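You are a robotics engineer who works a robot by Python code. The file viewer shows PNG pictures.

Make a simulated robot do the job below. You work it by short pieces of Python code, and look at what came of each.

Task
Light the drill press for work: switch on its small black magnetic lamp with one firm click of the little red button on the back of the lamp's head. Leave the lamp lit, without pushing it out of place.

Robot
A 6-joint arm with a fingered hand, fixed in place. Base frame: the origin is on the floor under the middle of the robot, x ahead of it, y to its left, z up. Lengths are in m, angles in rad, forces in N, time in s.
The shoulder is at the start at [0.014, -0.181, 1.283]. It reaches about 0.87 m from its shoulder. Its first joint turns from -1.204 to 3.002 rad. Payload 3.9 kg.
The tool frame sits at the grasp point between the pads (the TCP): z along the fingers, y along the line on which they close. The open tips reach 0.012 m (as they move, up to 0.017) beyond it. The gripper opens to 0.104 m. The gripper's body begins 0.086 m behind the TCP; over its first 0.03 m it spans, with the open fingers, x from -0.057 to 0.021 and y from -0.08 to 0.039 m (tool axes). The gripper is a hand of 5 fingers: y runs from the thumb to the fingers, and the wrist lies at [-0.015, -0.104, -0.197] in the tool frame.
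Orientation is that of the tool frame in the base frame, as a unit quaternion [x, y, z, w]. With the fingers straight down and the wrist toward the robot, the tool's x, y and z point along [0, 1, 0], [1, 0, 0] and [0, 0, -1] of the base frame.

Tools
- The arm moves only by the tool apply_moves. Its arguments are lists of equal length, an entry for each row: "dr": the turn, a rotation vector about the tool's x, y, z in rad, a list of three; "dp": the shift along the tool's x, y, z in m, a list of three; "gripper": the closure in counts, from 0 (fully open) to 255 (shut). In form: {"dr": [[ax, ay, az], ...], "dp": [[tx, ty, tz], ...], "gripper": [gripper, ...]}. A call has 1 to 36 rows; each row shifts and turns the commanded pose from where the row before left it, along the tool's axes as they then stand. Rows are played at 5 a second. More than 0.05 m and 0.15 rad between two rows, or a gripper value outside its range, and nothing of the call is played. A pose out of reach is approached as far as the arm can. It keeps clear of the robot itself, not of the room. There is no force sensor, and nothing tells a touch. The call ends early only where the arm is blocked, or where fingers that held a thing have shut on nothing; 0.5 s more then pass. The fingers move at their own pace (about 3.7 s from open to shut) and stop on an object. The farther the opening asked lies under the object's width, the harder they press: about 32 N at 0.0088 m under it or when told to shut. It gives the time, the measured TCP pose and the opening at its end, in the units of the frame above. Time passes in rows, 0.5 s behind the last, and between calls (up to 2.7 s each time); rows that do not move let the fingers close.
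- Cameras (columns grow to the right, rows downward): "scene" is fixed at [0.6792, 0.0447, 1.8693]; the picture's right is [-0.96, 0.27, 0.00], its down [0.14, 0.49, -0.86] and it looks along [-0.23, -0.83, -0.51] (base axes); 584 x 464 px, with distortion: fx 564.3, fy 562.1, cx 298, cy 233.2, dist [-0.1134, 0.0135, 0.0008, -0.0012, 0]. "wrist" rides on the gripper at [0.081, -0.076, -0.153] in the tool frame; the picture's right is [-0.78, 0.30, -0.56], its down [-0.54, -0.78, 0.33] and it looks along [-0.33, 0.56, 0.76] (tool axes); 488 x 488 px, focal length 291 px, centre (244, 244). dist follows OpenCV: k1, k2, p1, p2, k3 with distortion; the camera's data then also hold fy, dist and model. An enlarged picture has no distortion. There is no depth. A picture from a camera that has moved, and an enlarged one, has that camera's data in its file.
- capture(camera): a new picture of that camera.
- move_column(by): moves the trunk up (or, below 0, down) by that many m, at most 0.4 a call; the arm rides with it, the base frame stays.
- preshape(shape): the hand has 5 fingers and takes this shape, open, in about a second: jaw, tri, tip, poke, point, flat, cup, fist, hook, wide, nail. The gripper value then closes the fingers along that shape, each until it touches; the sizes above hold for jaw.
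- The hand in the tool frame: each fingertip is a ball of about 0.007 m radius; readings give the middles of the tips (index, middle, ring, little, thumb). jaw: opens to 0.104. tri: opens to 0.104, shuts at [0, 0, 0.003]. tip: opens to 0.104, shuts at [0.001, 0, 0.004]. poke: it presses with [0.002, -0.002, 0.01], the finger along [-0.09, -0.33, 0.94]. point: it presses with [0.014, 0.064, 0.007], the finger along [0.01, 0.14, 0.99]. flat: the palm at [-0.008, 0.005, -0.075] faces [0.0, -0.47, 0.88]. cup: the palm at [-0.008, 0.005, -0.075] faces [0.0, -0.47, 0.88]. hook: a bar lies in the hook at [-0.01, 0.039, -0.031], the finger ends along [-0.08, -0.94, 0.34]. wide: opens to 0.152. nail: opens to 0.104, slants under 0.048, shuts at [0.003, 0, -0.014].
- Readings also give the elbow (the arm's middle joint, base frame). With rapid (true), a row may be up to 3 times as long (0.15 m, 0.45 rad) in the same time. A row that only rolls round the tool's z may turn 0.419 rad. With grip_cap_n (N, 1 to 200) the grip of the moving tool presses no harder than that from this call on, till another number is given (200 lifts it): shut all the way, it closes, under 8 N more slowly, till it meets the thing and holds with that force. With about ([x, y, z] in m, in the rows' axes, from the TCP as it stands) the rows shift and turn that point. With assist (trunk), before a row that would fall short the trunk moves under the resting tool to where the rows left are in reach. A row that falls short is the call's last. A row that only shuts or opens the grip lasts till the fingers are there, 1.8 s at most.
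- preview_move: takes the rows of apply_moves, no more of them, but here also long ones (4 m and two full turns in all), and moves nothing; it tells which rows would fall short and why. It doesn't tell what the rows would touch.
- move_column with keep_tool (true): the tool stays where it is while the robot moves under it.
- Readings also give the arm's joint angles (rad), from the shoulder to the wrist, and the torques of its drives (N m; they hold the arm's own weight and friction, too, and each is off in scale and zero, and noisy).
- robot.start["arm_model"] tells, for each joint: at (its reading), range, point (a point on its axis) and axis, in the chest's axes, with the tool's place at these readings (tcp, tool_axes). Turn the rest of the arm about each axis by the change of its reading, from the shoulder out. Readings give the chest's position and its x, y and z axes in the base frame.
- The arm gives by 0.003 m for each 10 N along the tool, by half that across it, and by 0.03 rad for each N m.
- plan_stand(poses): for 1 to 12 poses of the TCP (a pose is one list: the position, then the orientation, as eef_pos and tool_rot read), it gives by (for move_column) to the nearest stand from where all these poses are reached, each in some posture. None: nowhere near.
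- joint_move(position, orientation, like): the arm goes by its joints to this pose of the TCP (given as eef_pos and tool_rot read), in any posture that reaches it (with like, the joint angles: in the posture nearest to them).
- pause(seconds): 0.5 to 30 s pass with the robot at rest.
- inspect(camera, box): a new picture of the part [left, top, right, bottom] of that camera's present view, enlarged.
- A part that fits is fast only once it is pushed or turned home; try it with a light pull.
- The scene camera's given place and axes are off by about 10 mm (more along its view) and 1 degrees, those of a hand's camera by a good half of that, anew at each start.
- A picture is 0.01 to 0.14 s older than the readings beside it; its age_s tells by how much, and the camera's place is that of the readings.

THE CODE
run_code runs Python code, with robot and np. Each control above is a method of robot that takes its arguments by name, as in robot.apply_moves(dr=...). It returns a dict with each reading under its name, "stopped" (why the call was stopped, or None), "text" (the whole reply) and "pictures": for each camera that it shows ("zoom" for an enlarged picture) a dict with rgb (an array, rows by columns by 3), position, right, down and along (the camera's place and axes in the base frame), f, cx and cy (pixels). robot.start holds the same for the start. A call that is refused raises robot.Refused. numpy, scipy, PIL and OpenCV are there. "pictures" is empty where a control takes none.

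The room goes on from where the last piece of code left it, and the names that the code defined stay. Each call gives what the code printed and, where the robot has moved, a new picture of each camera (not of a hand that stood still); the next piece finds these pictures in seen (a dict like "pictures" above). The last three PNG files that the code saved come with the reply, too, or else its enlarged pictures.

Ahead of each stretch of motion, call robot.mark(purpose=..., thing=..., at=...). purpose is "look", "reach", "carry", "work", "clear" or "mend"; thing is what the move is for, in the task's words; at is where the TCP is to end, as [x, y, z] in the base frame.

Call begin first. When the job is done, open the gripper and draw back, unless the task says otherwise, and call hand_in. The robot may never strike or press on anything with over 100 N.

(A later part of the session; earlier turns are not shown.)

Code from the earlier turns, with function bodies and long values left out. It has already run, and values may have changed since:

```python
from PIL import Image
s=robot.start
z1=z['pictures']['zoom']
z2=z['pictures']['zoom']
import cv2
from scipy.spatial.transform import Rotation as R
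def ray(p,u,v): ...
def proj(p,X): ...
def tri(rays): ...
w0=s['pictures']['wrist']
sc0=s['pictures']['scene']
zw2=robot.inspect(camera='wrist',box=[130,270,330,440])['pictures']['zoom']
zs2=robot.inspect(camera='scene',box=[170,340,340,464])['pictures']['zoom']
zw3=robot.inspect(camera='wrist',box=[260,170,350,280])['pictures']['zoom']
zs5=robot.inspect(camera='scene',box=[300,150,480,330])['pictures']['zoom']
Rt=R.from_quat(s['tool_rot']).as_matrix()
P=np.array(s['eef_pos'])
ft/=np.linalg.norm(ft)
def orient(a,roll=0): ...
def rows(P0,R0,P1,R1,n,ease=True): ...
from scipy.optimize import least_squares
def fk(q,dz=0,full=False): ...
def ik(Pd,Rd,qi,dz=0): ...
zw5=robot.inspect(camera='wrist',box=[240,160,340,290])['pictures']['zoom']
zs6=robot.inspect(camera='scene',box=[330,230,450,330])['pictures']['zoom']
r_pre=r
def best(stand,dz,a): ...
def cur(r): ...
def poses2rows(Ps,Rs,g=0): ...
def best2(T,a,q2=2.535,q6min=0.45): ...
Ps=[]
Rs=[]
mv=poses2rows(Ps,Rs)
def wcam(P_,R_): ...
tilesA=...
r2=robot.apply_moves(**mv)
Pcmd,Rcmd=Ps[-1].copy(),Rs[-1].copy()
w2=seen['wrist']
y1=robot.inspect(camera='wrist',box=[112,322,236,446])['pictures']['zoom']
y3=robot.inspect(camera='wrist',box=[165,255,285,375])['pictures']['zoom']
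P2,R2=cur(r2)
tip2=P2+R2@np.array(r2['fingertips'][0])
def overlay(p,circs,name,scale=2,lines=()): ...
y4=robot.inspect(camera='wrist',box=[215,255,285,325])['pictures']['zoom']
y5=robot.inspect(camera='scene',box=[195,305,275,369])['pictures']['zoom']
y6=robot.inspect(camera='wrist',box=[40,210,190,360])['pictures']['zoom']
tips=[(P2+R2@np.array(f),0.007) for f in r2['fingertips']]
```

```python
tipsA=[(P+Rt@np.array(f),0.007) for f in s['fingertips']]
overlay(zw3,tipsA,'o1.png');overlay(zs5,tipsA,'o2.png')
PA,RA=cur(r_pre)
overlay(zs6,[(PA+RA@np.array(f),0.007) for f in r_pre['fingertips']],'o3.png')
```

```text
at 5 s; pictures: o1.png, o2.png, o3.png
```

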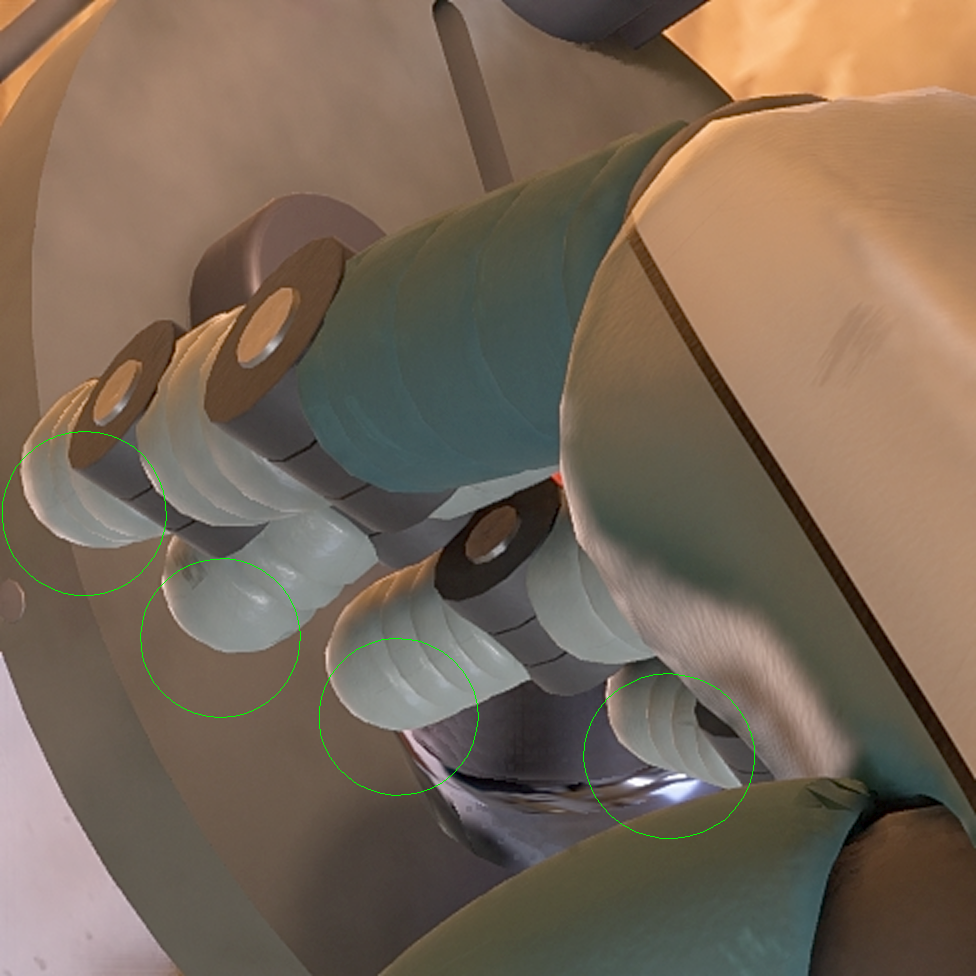

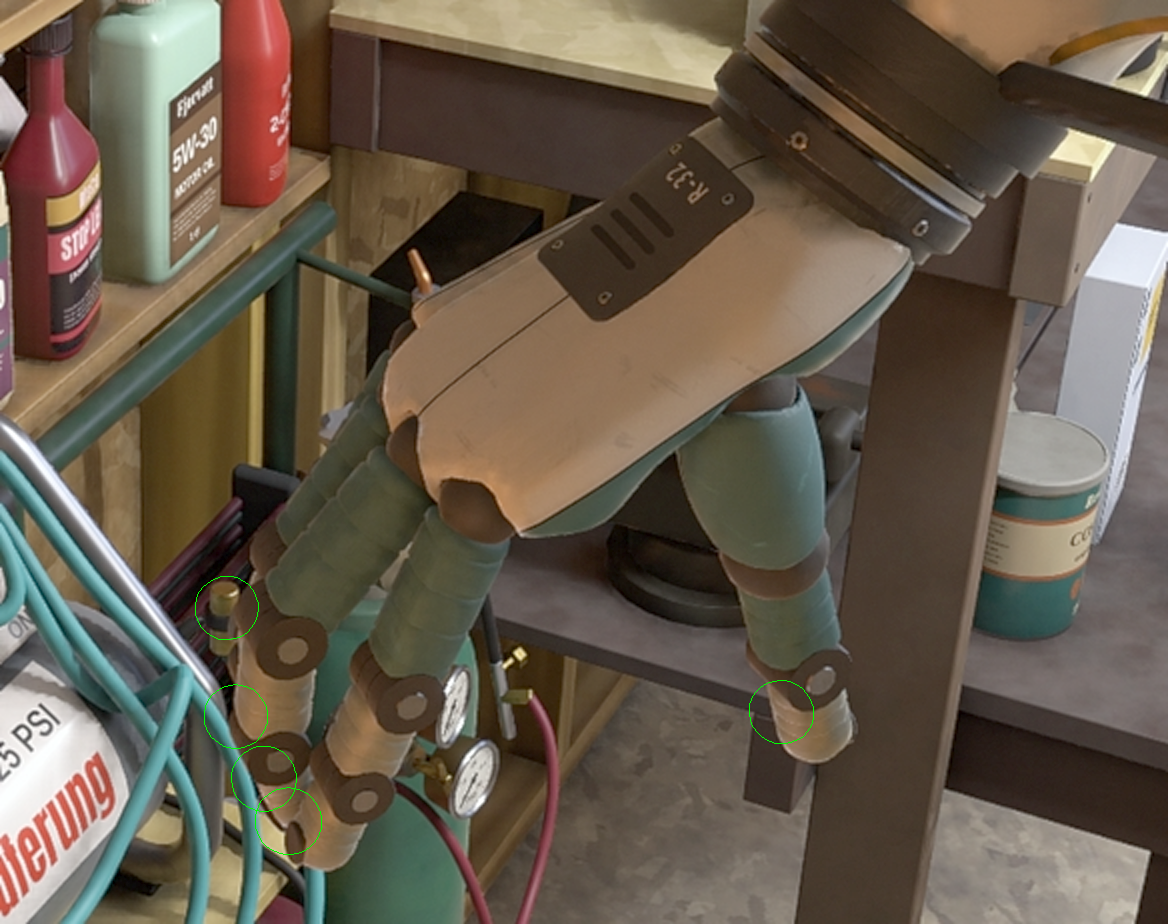

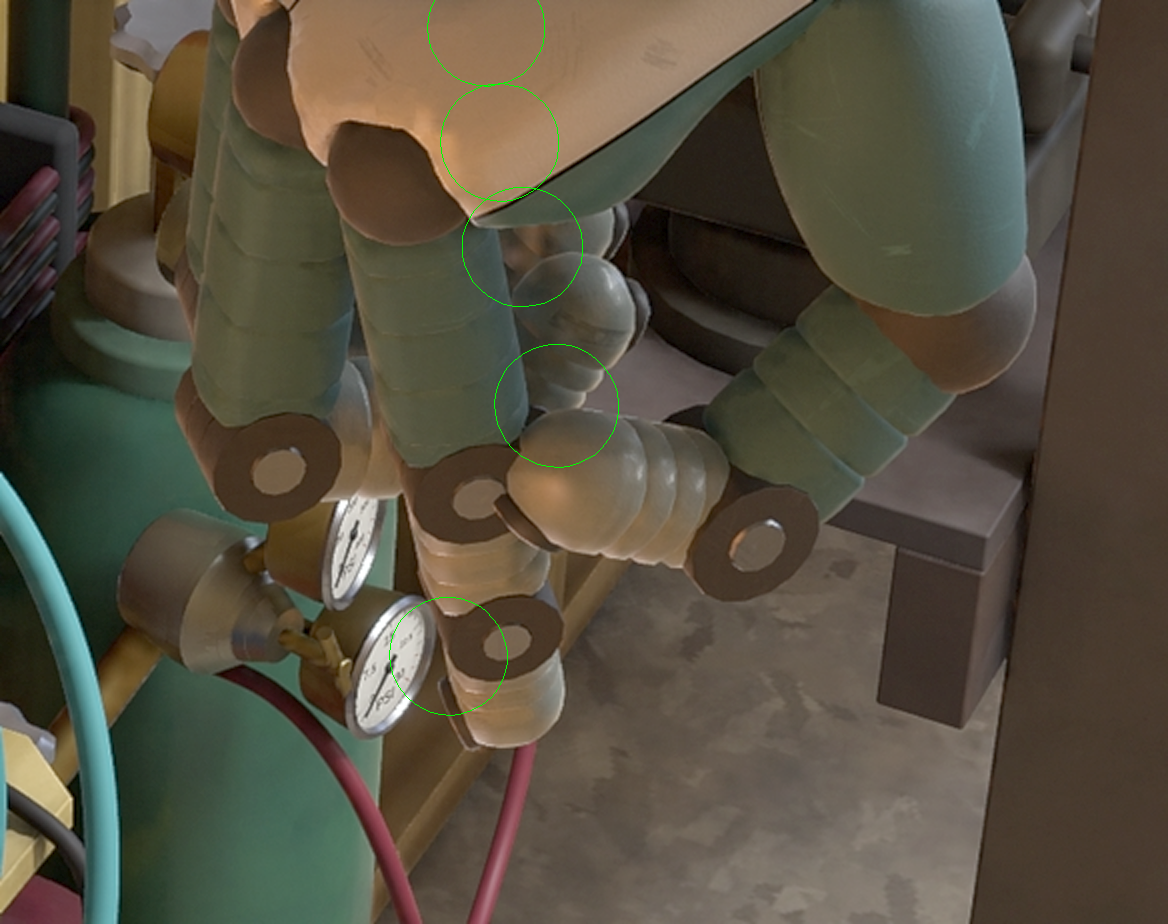

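```python
overlay(tilesA[0],[],'p1.png');overlay(zw5,[],'p2.png')
y7=robot.inspect(camera='scene',box=[30,320,215,464])['pictures']['zoom']
overlay(y7,[],'p3.png')
```

```text
at 5 s; pictures: p1.png, p2.png, p3.png
```

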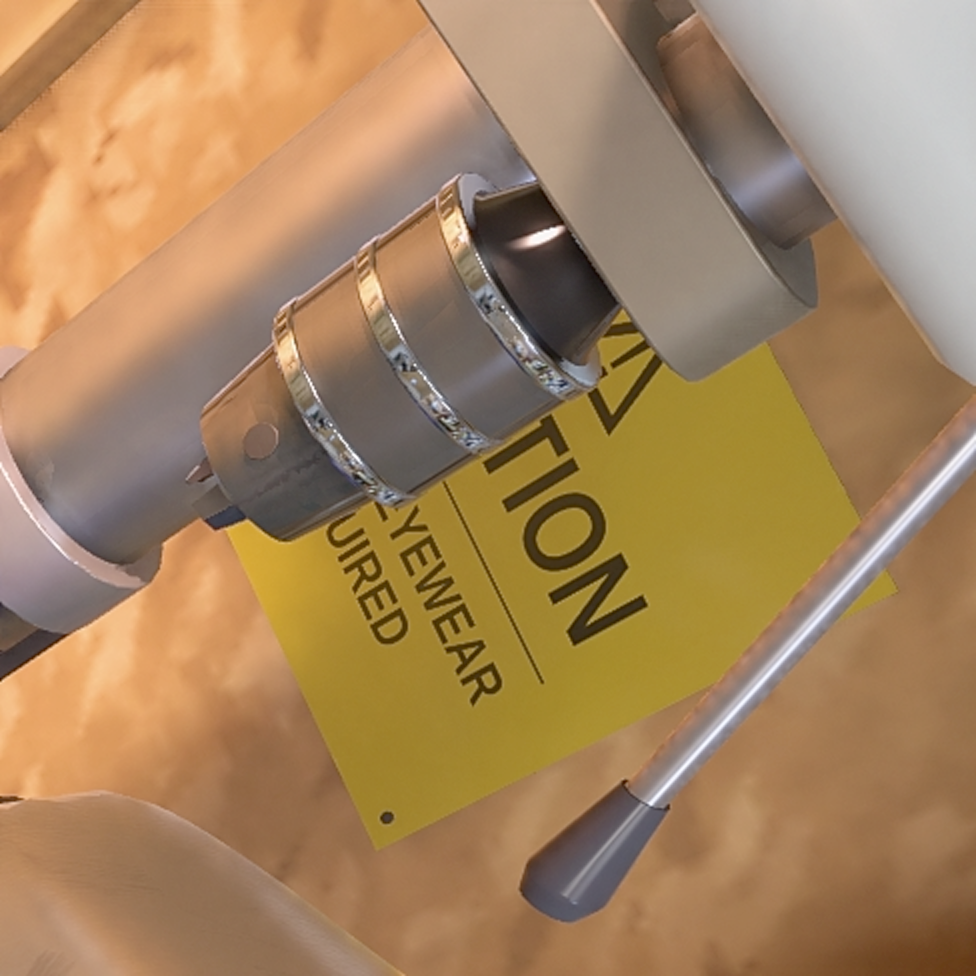

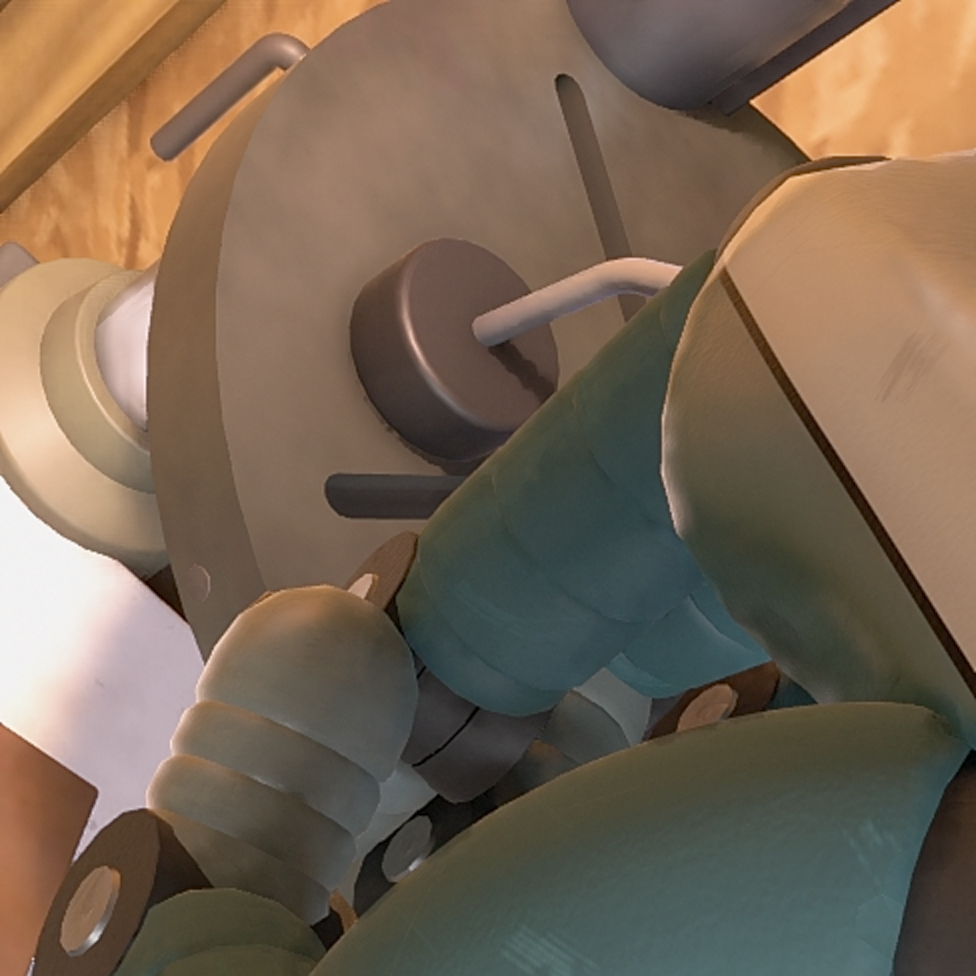

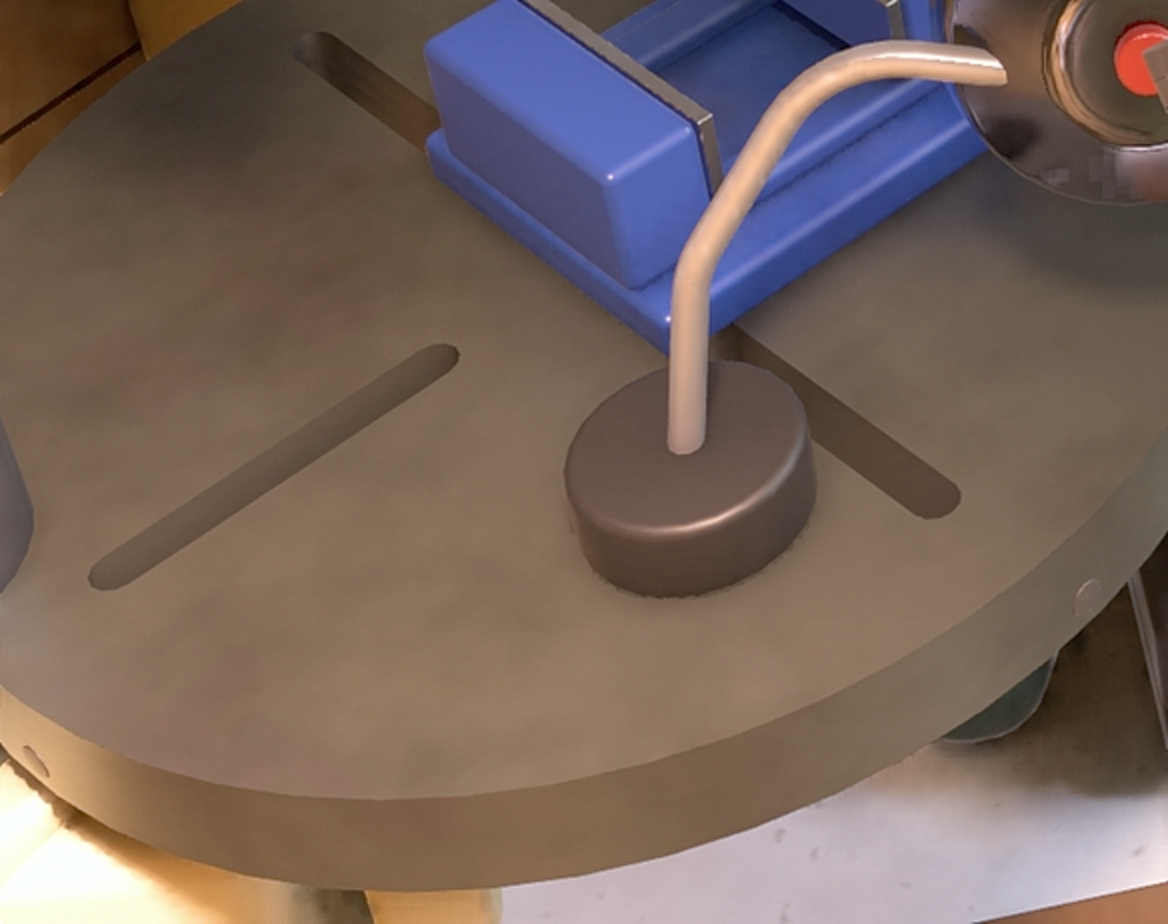

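```python
y8=robot.inspect(camera='scene',box=[255,235,375,330])['pictures']['zoom']
overlay(y8,[],'p1.png')
y9=robot.inspect(camera='wrist',box=[155,320,225,390])['pictures']['zoom']
overlay(y9,[],'p2.png')
overlay(z2,[],'p3.png')
```

```text
at 5 s; pictures: p1.png, p2.png, p3.png
```

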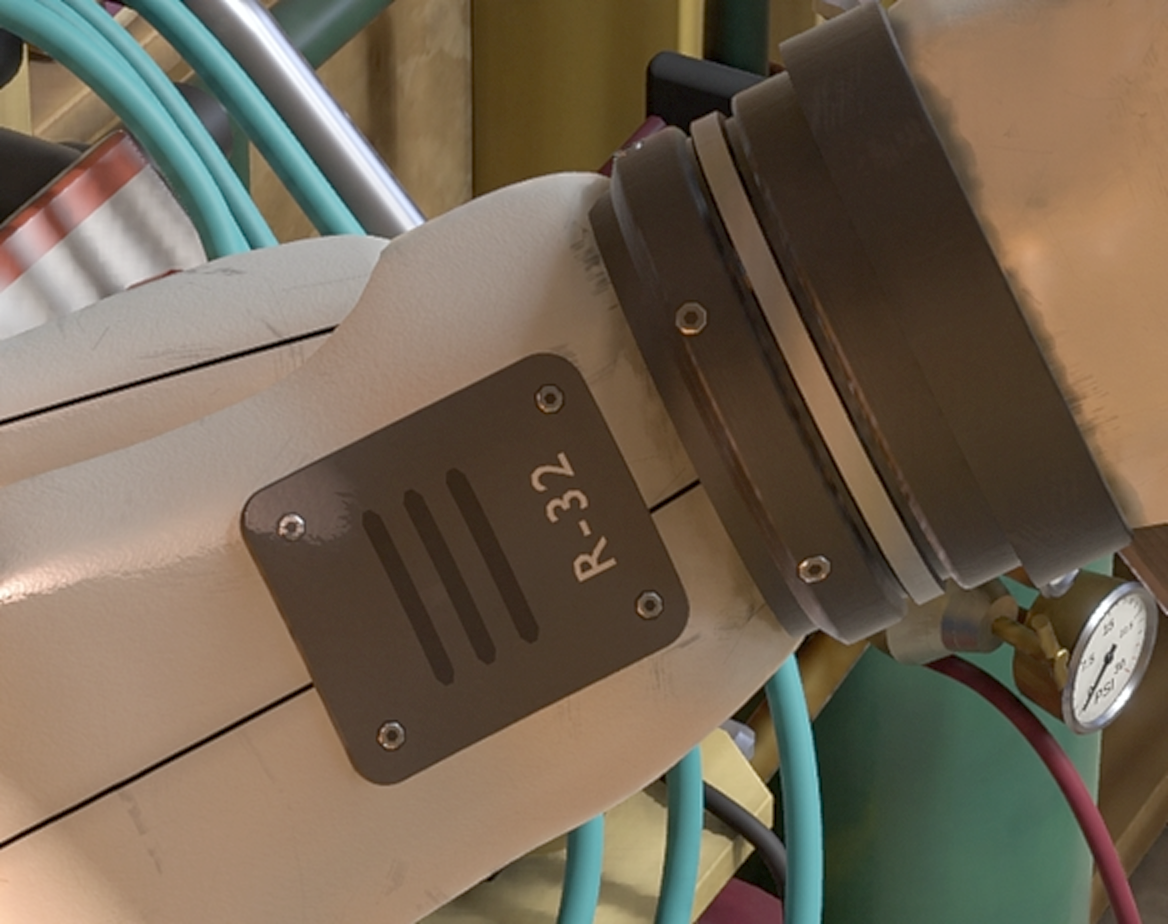

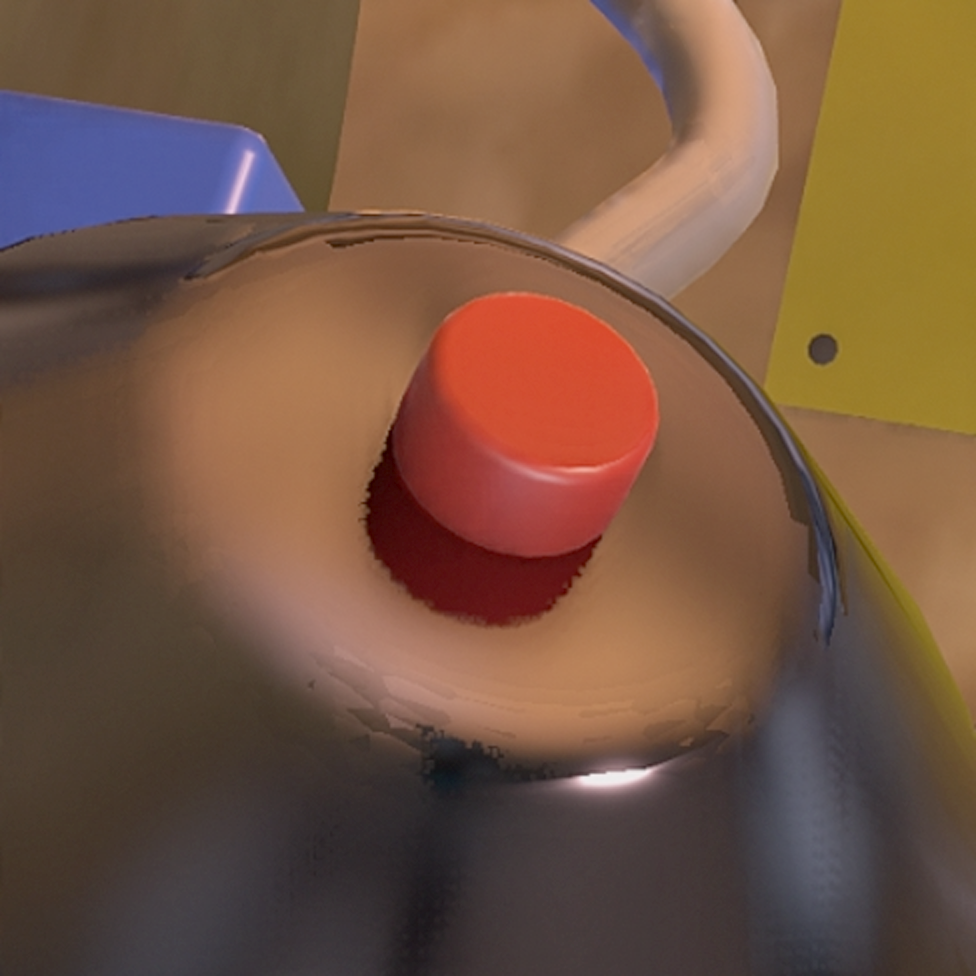

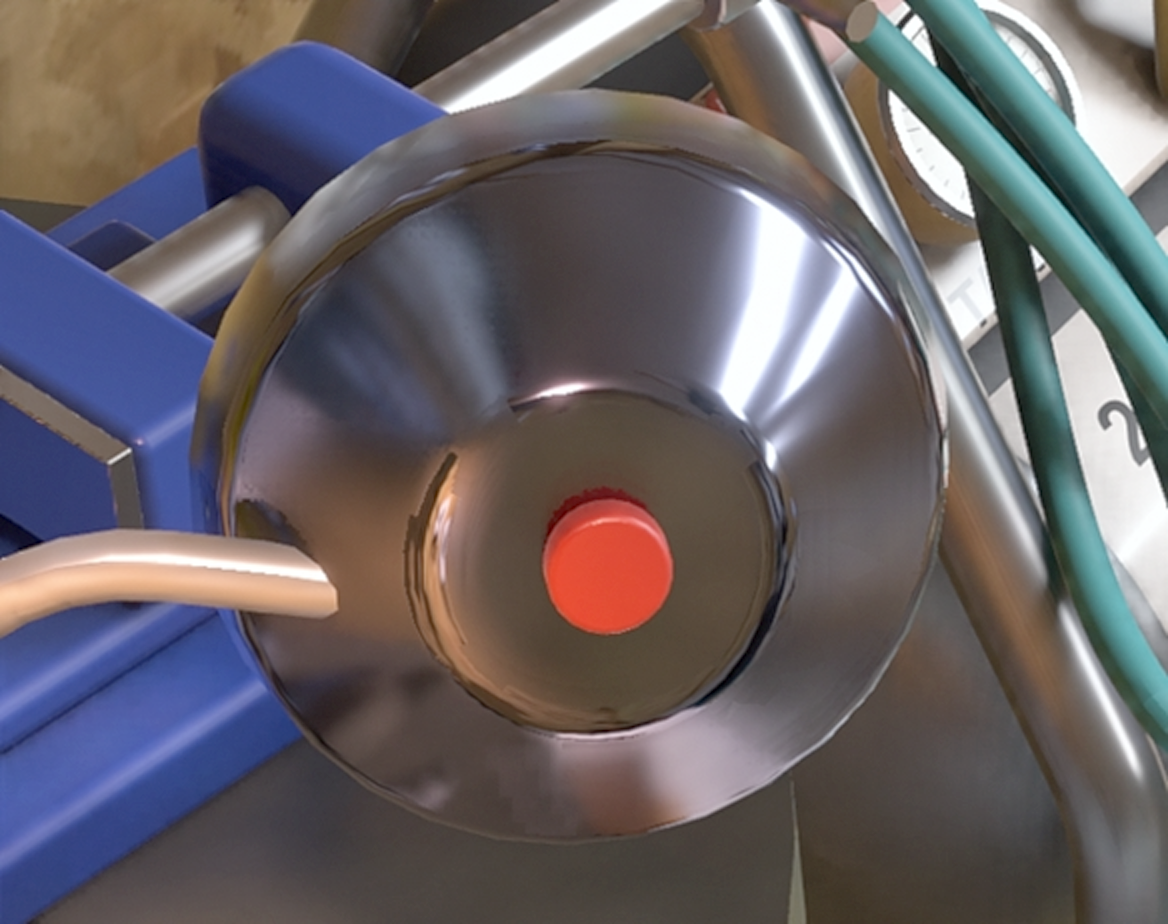

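```python
def M_(p): return R.from_matrix(np.array([p['right'],p['down'],p['along']]).T).as_matrix()
Rw=Rt.T@M_(w0); tw=Rt.T@(w0['position']-P)
def toolpose(p):
    Ro=M_(p)@Rw.T; return p['position']-Ro@tw,Ro
print(toolpose(w2)[0],P2,R.from_matrix(R2.T@toolpose(w2)[1]).as_rotvec())
poses={'A':(P,Rt),'B':(P2,toolpose(w2)[1])}
def isscene(p): return np.linalg.norm(p['position']-sc0['position'])<1e-3
def corr(p,x,dpose=None):
    d=x[0:6] if isscene(p) else x[6:12]
    M=M_(p);pos=p['position']+M@d[:3];M=M@R.from_rotvec(d[3:]).as_matrix()
    if dpose is not None and not isscene(p):
        Pp,dd=dpose;Rr=R.from_rotvec(dd[3:]).as_matrix();pos=Pp+dd[:3]+Rr@(pos-Pp);M=Rr@M
    q=dict(p);q.update(position=pos,right=M[:,0],down=M[:,1],along=M[:,2]);return q
# (picture, pose, u, v at 2x, sigma at 2x)
static={
'dot':[(y7,'B',1087,598,2),(zw5,'A',199,583,2),(y6,'B',126,541,2)],
'root':[(y7,'B',686,441,3),(zw5,'A',484,331,3),(y6,'B',692,521,3)],
's1':[(y7,'B',935,499,4),(zw5,'A',342,497,4),(y6,'B',408,572,5)],
's2':[(y7,'B',112,573,4),(zw5,'A',567,87,3),(y6,'B',849,351,4)],
's3':[(y7,'B',438,359,4),(y6,'B',737,657,4)],
'lever':[(zw5,'A',161,149,3),(y6,'B',356,53,3)],
'hole':[(tilesA[0],'A',387,818,1.5),(y9,'B',823,349,2)],
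'line':[(tilesA[0],'A',543,684,2),(y3,'B',634,703,3)],
'corner':[(zs2,'A',916,274,10),(zw2,'A',618,800,8)],
'key':[(zs2,'A',841,818,6),(tilesA[2],'A',408,872,6)],
'brass':[(z1,'A',978,50,4),(tilesA[1],'A',668,610,5)],
'case':[(zs2,'A',550,840,5),(tilesA[2],'A',554,696,5)],
'btn':[(z2,'A',609,574,3),(y9,'B',545,380,4)],
}
hand={
'sc1':[(zs5,'A',558,244,1.5),(y8,'B',291,526,2)],
'sc2':[(zs5,'A',604,297,1.5),(y8,'B',391,735,2)],
'sc3':[(zs5,'A',675,148,1.5),(y8,'B',549,398,2)],
'sc4':[(zs5,'A',728,198,1.5),(y8,'B',649,604,2)],
'sc5':[(zs5,'A',798,141,1.5),(y8,'B',814,569,2)],
'pip':[(zw3,'A',266,326,3),(zs5,'A',412,705,2)],
'dip':[(zw3,'A',116,392,3),(zs5,'A',365,800,2)],
'tip':[(zw2,'A',451,543,3),(zs5,'A',822,680,2)],
'tip2':[(zw5,'A',88,908,4),(zs6,'A',759,546,3)],
}
known=[(s['fingertips'][0],(zw3,'A',102,467,9)),(s['fingertips'][1],(zw3,'A',240,577,9)),(s['fingertips'][2],(zw3,'A',404,653,9)),
(r2['fingertips'][0],(y4,'B',390,482,14)),(s['fingertips'][4],(zs5,'A',817,728,4)),(s['fingertips'][0],(zs5,'A',326,838,4))]
def solve():
    pk=list(poses);names=list(static)+list(hand);n0=12+6*len(pk)
    x0=np.zeros(n0+3*len(names))
    for i,k in enumerate(names):
        if k in static: X=tri([ray(p,(u+.5)/2-.5,(v+.5)/2-.5) for p,_,u,v,_s in static[k]])[0]
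        else:
            rr=[]
            for p,ps,u,v,_s in hand[k]:
                o_,d_=ray(p,u/2,v/2);Pp,Rp=poses[ps];rr.append((Rp.T@(o_-Pp),Rp.T@d_))
            X=tri(rr)[0]
        x0[n0+3*i:n0+3*i+3]=X
    def res(x,verbose=False):
        out=[x[0:3]/[.008,.008,.014],x[3:6]/.015,x[6:9]/[.005,.005,.008],x[9:12]/.009]
        dps={k:x[12+6*i:18+6*i] for i,k in enumerate(pk)}
        for k in pk: out+= [dps[k][:3]/.0003,dps[k][3:]/.0015]
        def ob(X,o,tool,nm):
            p,ps,u,v,sg=o;Pp,Rp=poses[ps];dd=dps[ps]
            if tool: X=Pp+dd[:3]+R.from_rotvec(dd[3:]).apply(Rp@X)
            e=(proj(corr(p,x,(Pp,dd)),X)+.5)*2-.5-[u,v]
            if verbose: print(nm,ps,'S' if isscene(p) else 'W',np.round(e,1),end=' | ')
            return e/sg
        for i,k in enumerate(names):
            X=x[n0+3*i:n0+3*i+3]
            for o in (static.get(k) or hand[k]): out.append(ob(X,o,k in hand,k))
            if verbose: print(X)
        for X,o in known: out.append(ob(np.array(X),o,True,'known'))
        return np.concatenate(out)
    o=least_squares(res,x0,x_scale=0.01,loss='soft_l1',f_scale=2)
    res(o.x,True);C=np.linalg.inv(o.jac.T@o.jac);i=n0+3*names.index('btn')
    print('\ncost',o.cost,'cams',o.x[:n0],'\nbtn',o.x[i:i+3],'sd',np.sqrt(np.diag(C))[i:i+3])
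    return o.x,o.x[i:i+3]
xs,B=solve()
```

```text
[ 0.6319 -0.4509  1.4472] [ 0.6307 -0.4509  1.4472] [-0.0032  0.0064  0.0021]
dot B S [0. 0.] | dot A W [-0.2 -0.6] | dot B W [-0.1  0.3] | [ 0.6743 -0.499   1.2652]
root B S [0.2 0.1] | root A W [1.1 0.4] | root B W [-0.3 -0.8] | [ 0.7564 -0.5281  1.3091]
s1 B S [1.1 1.6] | s1 A W [ 1.  -3.4] | s1 B W [-0.9  2.9] | [ 0.7045 -0.5164  1.2873]
s2 B S [0.4 2.7] | s2 A W [0.3 1.1] | s2 B W [2.8 0.8] | [ 0.884  -0.5441  1.287 ]
s3 B S [-0. -0.] | s3 B W [-0. -0.] | [ 0.8165 -0.5938  1.2871]
lever A W [0.2 0.1] | lever B W [-0.  -0.2] | [ 0.948  -0.4961  1.1089]
hole A W [-0.  -0.1] | hole B W [-0.  0.] | [ 1.115  -0.8611  1.3101]
line A W [-0.2 -0.3] | line B W [-0.1  0.6] | [ 1.1296 -0.8467  1.3863]
corner A S [0.1 0.1] | corner A W [ 0.2 -0. ] | [ 0.4436 -0.8094  0.9868]
key A S [-1.2 -1.1] | key A W [-1.6  0.3] | [ 0.533  -0.5601  1.0629]
brass A S [0.1 0.2] | brass A W [ 0.2 -0. ] | [ 0.4815 -1.0279  1.1328]
case A S [-0.9 -0.9] | case A W [-1.5  0.3] | [ 0.6025 -0.5915  1.0392]
btn A S [ 0.1 -1.4] | btn B W [-0.9 -1. ] | [ 0.646  -0.5128  1.406 ]
sc1 A S [-0.3  0.4] | sc1 B S [ 0.4 -0.2] | [-0.0244  0.0014 -0.1152]
sc2 A S [ 0.2 -0.3] | sc2 B S [-0.3  0.2] | [-0.0002  0.0016 -0.1153]
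sc3 A S [-0.2  0.2] | sc3 B S [ 0.3 -0.1] | [-0.0243 -0.0229 -0.1338]
sc4 A S [-0.  0.] | sc4 B S [ 0. -0.] | [-0.0001 -0.0231 -0.1337]
sc5 A S [ 0.5 -0.6] | sc5 B S [-0.6  0.3] | [ 0.0041 -0.0346 -0.1465]
pip A W [ 0.1 -0. ] | pip A S [0.  0.1] | [ 0.0163  0.0445 -0.0357]
dip A W [-0.  0.] | dip A S [-0. -0.] | [ 0.0142  0.053  -0.0117]
tip A W [ 1.1 -0.2] | tip A S [0.7 0.7] | [ 0.0093 -0.0537 -0.018 ]
tip2 A W [ 0.6 -0.1] | tip2 A S [0.3 0.4] | [ 0.0223 -0.0127 -0.0265]
known A W [ 0.5 -4.1] | known A W [-5.4  8.6] | known A W [ 3.7 10. ] | known B W [-9.1 -3.7] | known A S [-3.6 -0. ] | known A S [-1.3 -2.2] | 
cost 6.1188775379901506 cams [-0.0001 -0.0008 -0.0082  0.0059 -0.0134  0.0016 -0.0013  0.0044 -0.0062
 -0.0015 -0.0029 -0.0006  0.0001  0.      0.0001  0.0001 -0.0003  0.0004
 -0.0001 -0.     -0.0001 -0.0001  0.     -0.0004] 
btn [ 0.646  -0.5128  1.406 ] sd [0.0012 0.001  0.0008]
at 5 s; pictures: none, as the robot has not moved
```

```python
c=robot.capture(camera='wrist');print(c['text']);print(toolpose(c['pictures']['wrist'])[0],toolpose(y9)[0],toolpose(zw5)[0],R.from_matrix(Rt.T@toolpose(zw5)[1]).as_rotvec())
poses['B']=toolpose(y9)
xs,B=solve()
def C_(p,ps): 
    i=list(poses).index(ps);return corr(p,xs,(poses[ps][0],xs[12+6*i:18+6*i]))
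cz2,cy1,cy9=C_(z2,'A'),C_(y1,'B'),C_(y9,'B')
def axis(az,el): return np.array([np.sin(az)*np.cos(el),-np.cos(az)*np.cos(el),-np.sin(el)])
def circ(Cn,a_,rad,n=72):
    u=np.cross(a_,[0,0,1.]);u/=np.linalg.norm(u);v=np.cross(a_,u)
    return [Cn+rad*(np.cos(t)*u+np.sin(t)*v) for t in np.linspace(0,2*np.pi,n)]
def raddist(p,u,v,Cn,a_):
    o_,d_=ray(p,u,v);X=o_+d_*((Cn-o_)@a_)/(d_@a_);return np.linalg.norm(X-Cn)
rim=[(cz2,u/2,v/2) for u,v in [(190,470),(215,335),(292,215),(380,147),(450,113),(580,89),(715,112),(800,155)]]+[(cy1,u,v) for u,v in [(45,350),(75,395),(120,433),(180,463),(250,476),(320,466),(385,428)]]
mid=[(cz2,u/2,v/2) for u,v in [(303,737),(400,808),(560,842),(690,823),(835,733),(905,632),(945,500),(600,143),(225,480),(330,258)]]+[(cy1,u,v) for u,v in [(100,292),(200,368),(290,394),(370,385)]]
base=[(cy9,u/2,v/2) for u,v in [(394,455),(415,497),(455,532),(500,552),(545,557),(590,541)]]+[(cz2,u/2,v/2) for u,v in [(600,499),(565,514),(645,512)]]
def f(x):
    a_=axis(x[0],x[1]);return [raddist(p,u,v,B+a_*x[2],a_)-x[3] for p,u,v in rim]+[raddist(p,u,v,B+a_*x[4],a_)-x[5] for p,u,v in mid]+[3*(raddist(p,u,v,B+a_*x[6],a_)-x[7]) for p,u,v in base]
o=least_squares(f,[0,.5,.06,.045,.04,.043,.006,.007]);print(o.x,np.round(o.fun*1000,1));a=axis(*o.x[:2]);print(a,np.degrees(o.x[:2]));lamp=o.x
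L=[circ(B+a*lamp[2],a,lamp[3]),circ(B+a*lamp[4],a,lamp[5]),circ(B+a*lamp[6],a,lamp[7]),circ(B,a,lamp[7])]
overlay(cz2,[],'p1.png',lines=L);overlay(cy1,[],'p2.png',lines=L);overlay(C_(zw3,'A'),[],'p3.png',lines=L)
```

```text
taken
[ 0.6319 -0.4509  1.4472] [ 0.6319 -0.4509  1.4472] [ 0.4571 -0.4051  1.4946] [0.     0.001  0.0002]
dot B S [0.  0.1] | dot A W [-0.3 -0.4] | dot B W [0.  0.3] | [ 0.6756 -0.4996  1.2639]
root B S [0.3 0.1] | root A W [1.4 0.2] | root B W [-0.5 -0.8] | [ 0.7582 -0.5289  1.3081]
s1 B S [1.1 1.7] | s1 A W [ 1.1 -3.3] | s1 B W [-1.   2.8] | [ 0.706  -0.5171  1.2863]
s2 B S [0.5 2.7] | s2 A W [0.5 0.7] | s2 B W [2.2 0.9] | [ 0.8866 -0.545   1.2859]
s3 B S [-0.  -0.1] | s3 B W [-0.1 -0.1] | [ 0.8187 -0.5949  1.2861]
lever A W [-0.1 -0.1] | lever B W [0.  0.1] | [ 0.9503 -0.4966  1.1073]
hole A W [-0.  -0.1] | hole B W [-0.   0.1] | [ 1.1168 -0.8622  1.3099]
line A W [-0.2 -0.3] | line B W [-0.1  0.6] | [ 1.1313 -0.8476  1.3864]
corner A S [0.1 0.2] | corner A W [ 0.2 -0. ] | [ 0.444  -0.8107  0.9855]
key A S [-1.5 -1.3] | key A W [-2.   0.4] | [ 0.5337 -0.5607  1.0612]
brass A S [0.2 0.8] | brass A W [ 0.9 -0. ] | [ 0.4822 -1.0301  1.1318]
case A S [-1.1 -1.1] | case A W [-1.7  0.3] | [ 0.6036 -0.5923  1.0373]
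btn A S [ 0.1 -1.8] | btn B W [-1.1 -1.2] | [ 0.6471 -0.5135  1.4056]
sc1 A S [-0.3  0.3] | sc1 B S [ 0.3 -0.2] | [-0.0245  0.0013 -0.116 ]
sc2 A S [ 0.3 -0.3] | sc2 B S [-0.4  0.2] | [-0.0002  0.0016 -0.116 ]
sc3 A S [-0.2  0.2] | sc3 B S [ 0.2 -0.1] | [-0.0244 -0.0231 -0.1346]
sc4 A S [-0.  0.] | sc4 B S [ 0. -0.] | [-0.0001 -0.0233 -0.1345]
sc5 A S [ 0.5 -0.6] | sc5 B S [-0.7  0.3] | [ 0.0041 -0.0349 -0.1474]
pip A W [ 0.4 -0. ] | pip A S [0.3 0.5] | [ 0.0164  0.0446 -0.0359]
dip A W [ 0.2 -0. ] | dip A S [0.1 0.2] | [ 0.0143  0.0532 -0.0118]
tip A W [ 0.7 -0.1] | tip A S [0.4 0.4] | [ 0.0097 -0.0537 -0.0185]
tip2 A W [ 0.3 -0. ] | tip2 A S [0.2 0.2] | [ 0.0226 -0.0127 -0.0269]
known A W [ 0.  -1.5] | known A W [-6.  11.1] | known A W [ 2.9 12.5] | known B W [ -6.1 -10.2] | known A S [-5.   0.5] | known A S [-0.  -2.3] | 
cost 7.372741031701949 cams [-0.0004 -0.001  -0.0119  0.0063 -0.0138  0.0016 -0.0014  0.0042 -0.0064
 -0.0014 -0.0025 -0.0006  0.0001  0.      0.0001  0.0001 -0.0004  0.0004
 -0.0001 -0.     -0.0001 -0.0001  0.     -0.0004] 
btn [ 0.6471 -0.5135  1.4056] sd [0.0012 0.001  0.0008]
[-0.0032  0.3789  0.0481  0.0446  0.0289  0.0421  0.0066  0.0067] [ 0.2  0.2  0.1 -0.3 -0.3 -0.3 -0.3 -0.2 -0.   0.1 -0.1 -0.1  0.1  0.3
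  0.5  0.4  0.2 -0.3  0.   0.  -0.3  0.1  0.3 -0.5 -0.2  0.  -0.8  0.1
  1.  -0.3 -0.4 -0.3  0.2  0.7  1.  -0.5 -0.3 -0.1]
[-0.0029 -0.9291 -0.3699] [-0.1807 21.7068]
at 5 s; pictures: p1.png, p2.png, p3.png
```

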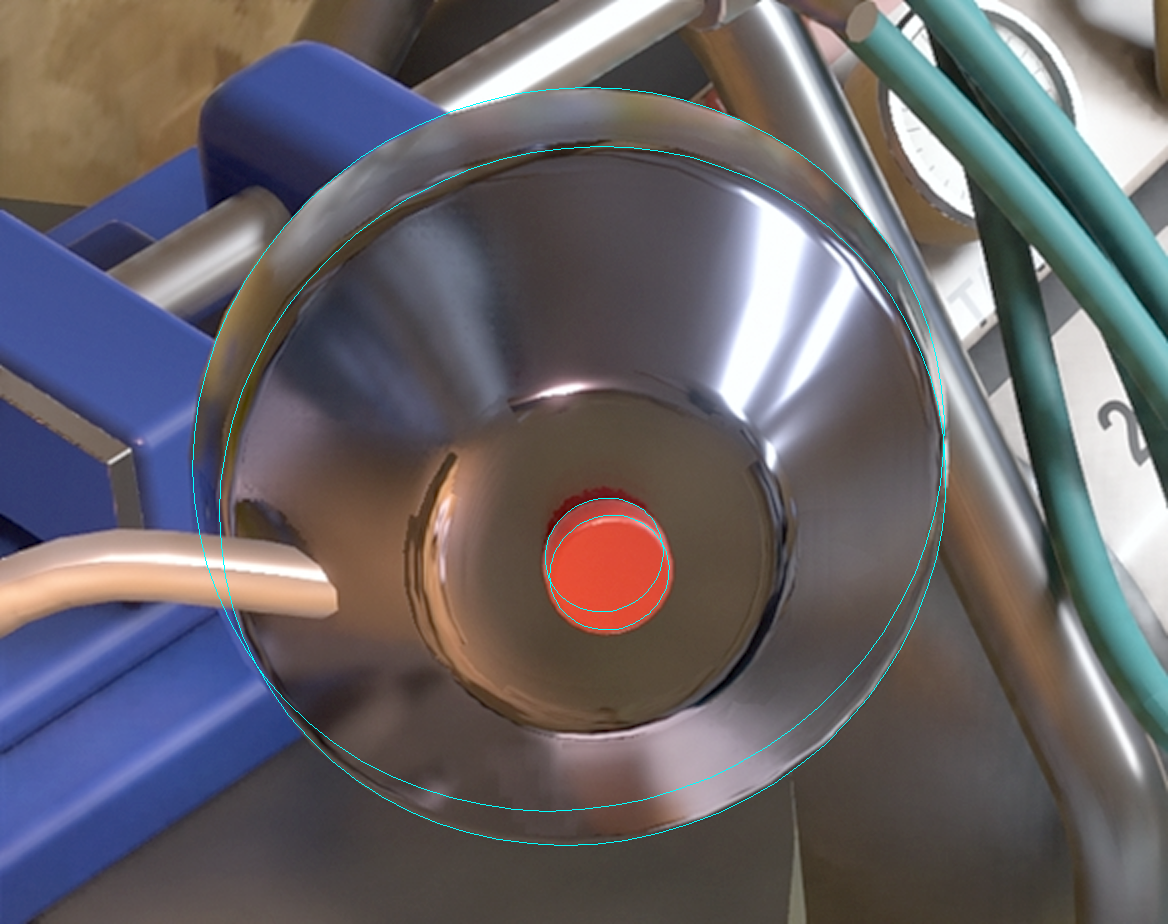

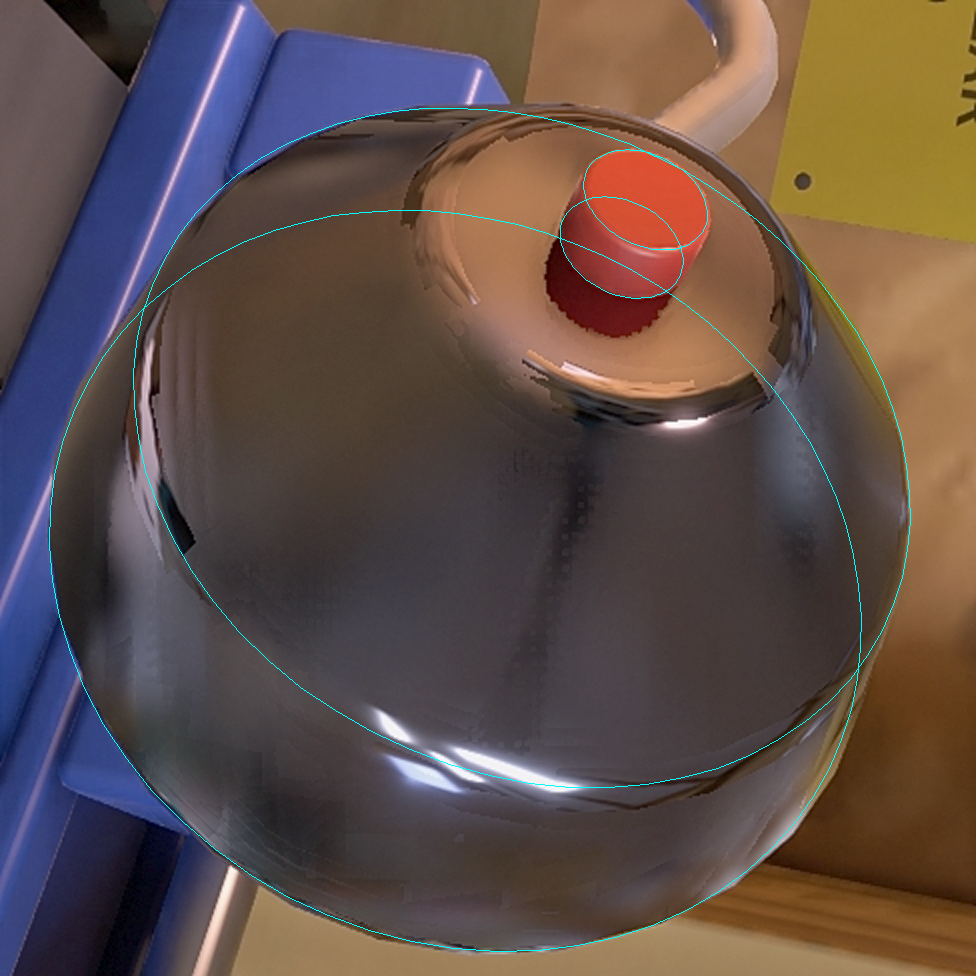

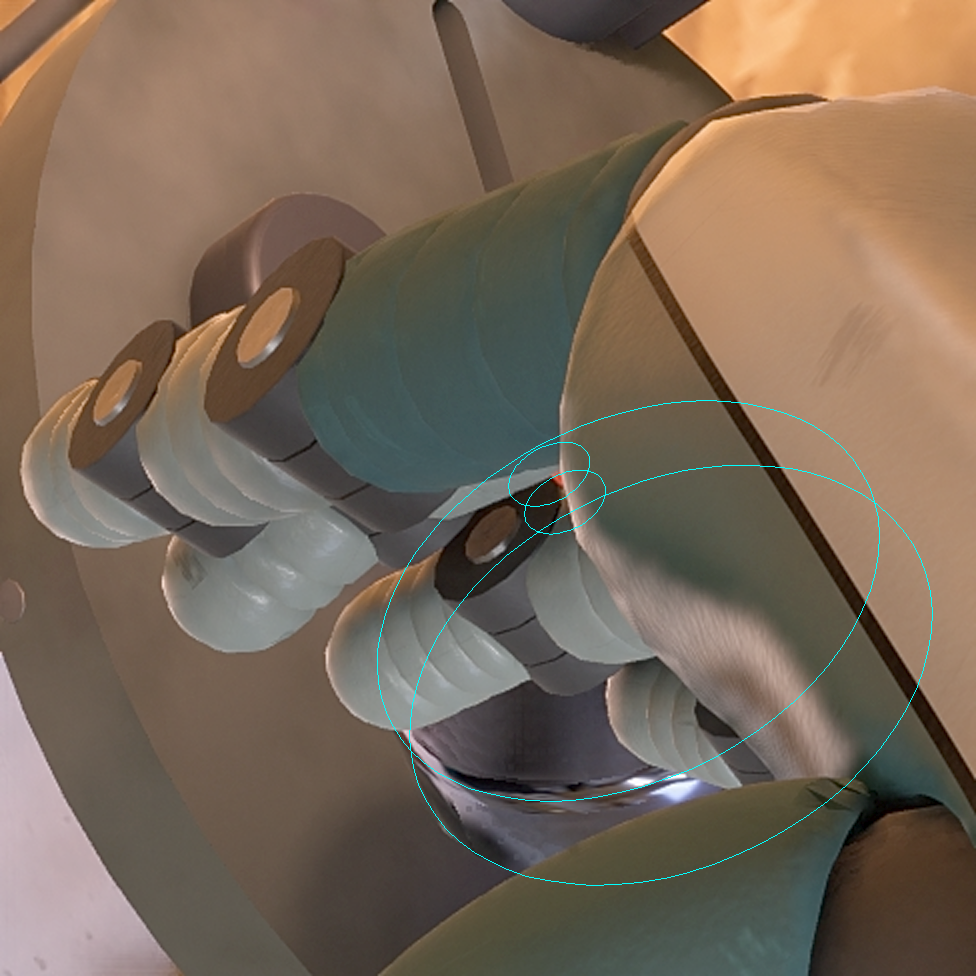

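```python
tipc=np.array([0.0027,0.0005,0.003])
qc=np.array(r2['joint angles']);off=P2-fk(qc)[0];print(off)
T=B-0.015*a
q3,ang=best2(T,a,q2=2.53,q6min=0.4);R3=R.from_matrix(fk(q3)[1]).as_matrix();print(q3,ang,R3@ft,R3.T@a)
T0=Pcmd+Rcmd@tipc
n=8;t=0.5-0.5*np.cos(np.pi*np.linspace(0,1,n+1));rv=R.from_matrix(Rcmd.T@R3).as_rotvec()
K=T-0.02*a
Rs=[Rcmd@R.from_rotvec(rv*ti).as_matrix() for ti in t]
Ps=[(1-ti)**2*T0+2*ti*(1-ti)*K+ti**2*T-Ri@tipc for ti,Ri in zip(t,Rs)]
mv=poses2rows(Ps,Rs);print(np.linalg.norm(mv['dr'],axis=1),np.linalg.norm(mv['dp'],axis=1))
q=qc
for p_,R_ in zip(Ps+[Ps[-1]+0.016*a],Rs+[R3]):
    q,e=ik(p_-off,R_,q);print(q,round(e,4))
print(robot.preview_move(**poses2rows(Ps+[Ps[-1]+0.016*a],Rs+[R3]))['text'])
print('cam',Ps[-1]+R3@tw)
```

```text
[ 0.0022 -0.0051 -0.0028]
[-0.4613  2.53    0.      1.0328 -0.4742  0.4     1.8845] 11.397571603037688 [ 0.1811 -0.8843 -0.4303] [-0.1131 -0.5078  0.854 ]
[0.007  0.0199 0.0298 0.0351 0.0351 0.0298 0.0199 0.007 ] [0.0031 0.0085 0.0117 0.0122 0.0106 0.0078 0.0046 0.0015]
[-0.357   2.5329  0.      1.1225 -0.2575  0.448   1.7899] 0.0
[-0.3628  2.5322  0.      1.1183 -0.2632  0.445   1.7904] 0.0
[-0.3787  2.5304  0.      1.1067 -0.2801  0.4371  1.7929] 0.0
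[-0.4005  2.5285  0.      1.0898 -0.3082  0.4265  1.8004] 0.0
[-0.4228  2.5275  0.      1.0712 -0.3461  0.4161  1.8149] 0.0
[-0.4411  2.5276  0.      1.0544 -0.39    0.408   1.8361] 0.0
[-0.4532  2.5285  0.      1.0421 -0.4321  0.403   1.8594] 0.0
[-0.4595  2.5296  0.      1.035  -0.4629  0.4006  1.8776] 0.0
[-0.4613  2.53    0.      1.0328 -0.4742  0.4     1.8845] 0.0
[-0.4771  2.5026  0.      1.0136 -0.4389  0.3959  1.826 ] 0.0
every row is in reach
fingertips at the last pose, as now bent (base frame): [[0.647, -0.513, 1.409], [0.623, -0.484, 1.444], [0.621, -0.488, 1.462], [0.619, -0.49, 1.475], [0.622, -0.482, 1.428]]
cam [ 0.4876 -0.3919  1.4248]
at 5 s; pictures: scene, wrist
```

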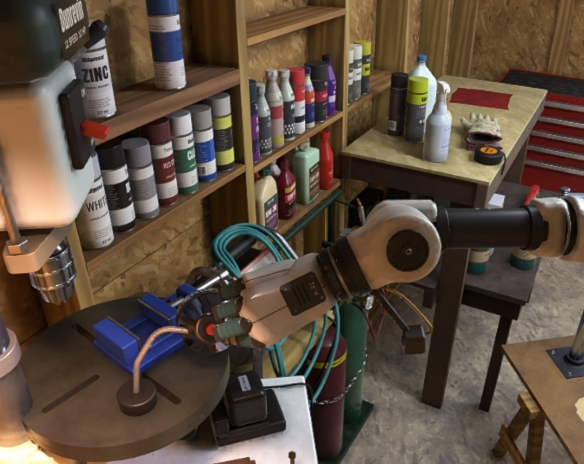

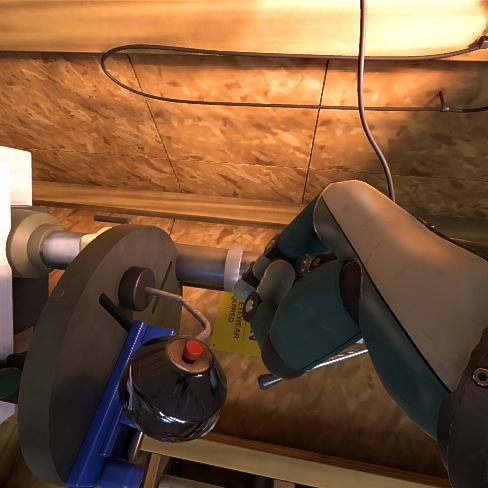

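```python
robot.mark(purpose='reach',thing="red button on the back of the lamp's head",at=Ps[-1].tolist())
r3=robot.apply_moves(**mv);print(r3['text']);Pcmd,Rcmd=Ps[-1].copy(),Rs[-1].copy()
print(Pcmd,R.from_matrix(Rcmd).as_quat())
```

```text
time_s: 7.6
eef_pos: [0.6468, -0.4971, 1.4189]
tool_rot: [0.427, 0.763, -0.223, 0.432]
gripper_width: 0.0002
shape: poke
fingertips: [[0.0027, 0.0008, 0.0027], [-0.0089, -0.0032, -0.0476], [-0.0243, -0.007, -0.0555], [-0.0372, -0.0085, -0.0609], [0.0056, -0.0031, -0.0411]]
joint angles: [-0.459, 2.531, 0.0, 1.031, -0.464, 0.4, 1.871]
joint torques: [14.27, 10.52, -0.36, -6.77, 1.12, -0.77, 0.06]
elbow: [0.1654, -0.3696, 1.5099]
joints allow a turn about the tool's z of: [0.175, -0.175]
trunk travel left (down, up): [-0.385, 0.072]
chest position: [-0.0239, -0.0043, 1.2821]
chest axes: [[0.9999, 0.0001, -0.0159], [0.0, 1.0, 0.0035], [0.0159, -0.0035, 0.9999]]
[ 0.6461 -0.4989  1.415 ] [ 0.4278  0.7629 -0.2241  0.4299]
at 8 s; pictures: scene, wrist
```

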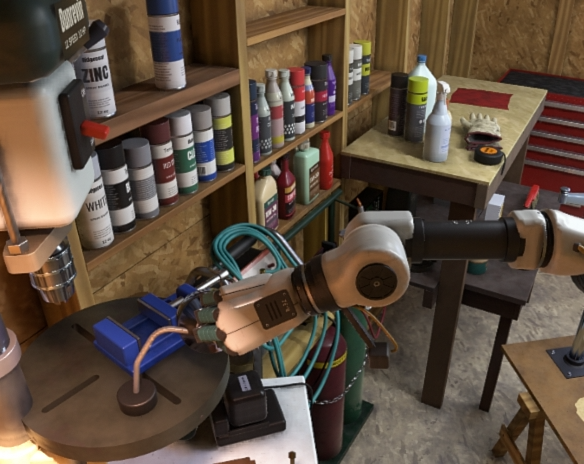

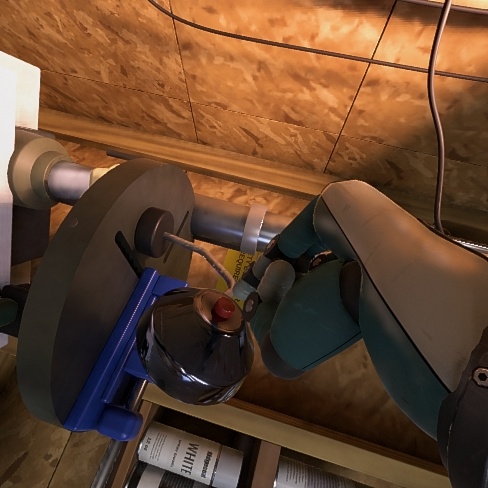

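```python
w3=seen['wrist'];sc3=seen['scene']
v1=robot.inspect(camera='wrist',box=[195,265,265,335])['pictures']['zoom']
v2=robot.inspect(camera='wrist',box=[55,150,205,300])['pictures']['zoom']
v3=robot.inspect(camera='scene',box=[225,262,345,357])['pictures']['zoom']
P3,R3m=toolpose(v1);print(P3,Pcmd,R.from_matrix(Rcmd.T@R3m).as_rotvec())
tip3=P3+R3m@tipc;dd=B-tip3;print('gap',dd@a-0.007,'lateral',dd-(dd@a)*a)
overlay(corr(v1,xs),[(tip3,0.007)],'p1.png',lines=L);overlay(v2,[],'p2.png');overlay(v3,[],'p3.png')
```

```text
[ 0.6483 -0.4993  1.4178] [ 0.6461 -0.4989  1.415 ] [-0.0081  0.0014  0.0003]
gap 0.00868887096970481 lateral [-0.0022  0.001  -0.0025]
at 8 s; pictures: p1.png, p2.png, p3.png
```

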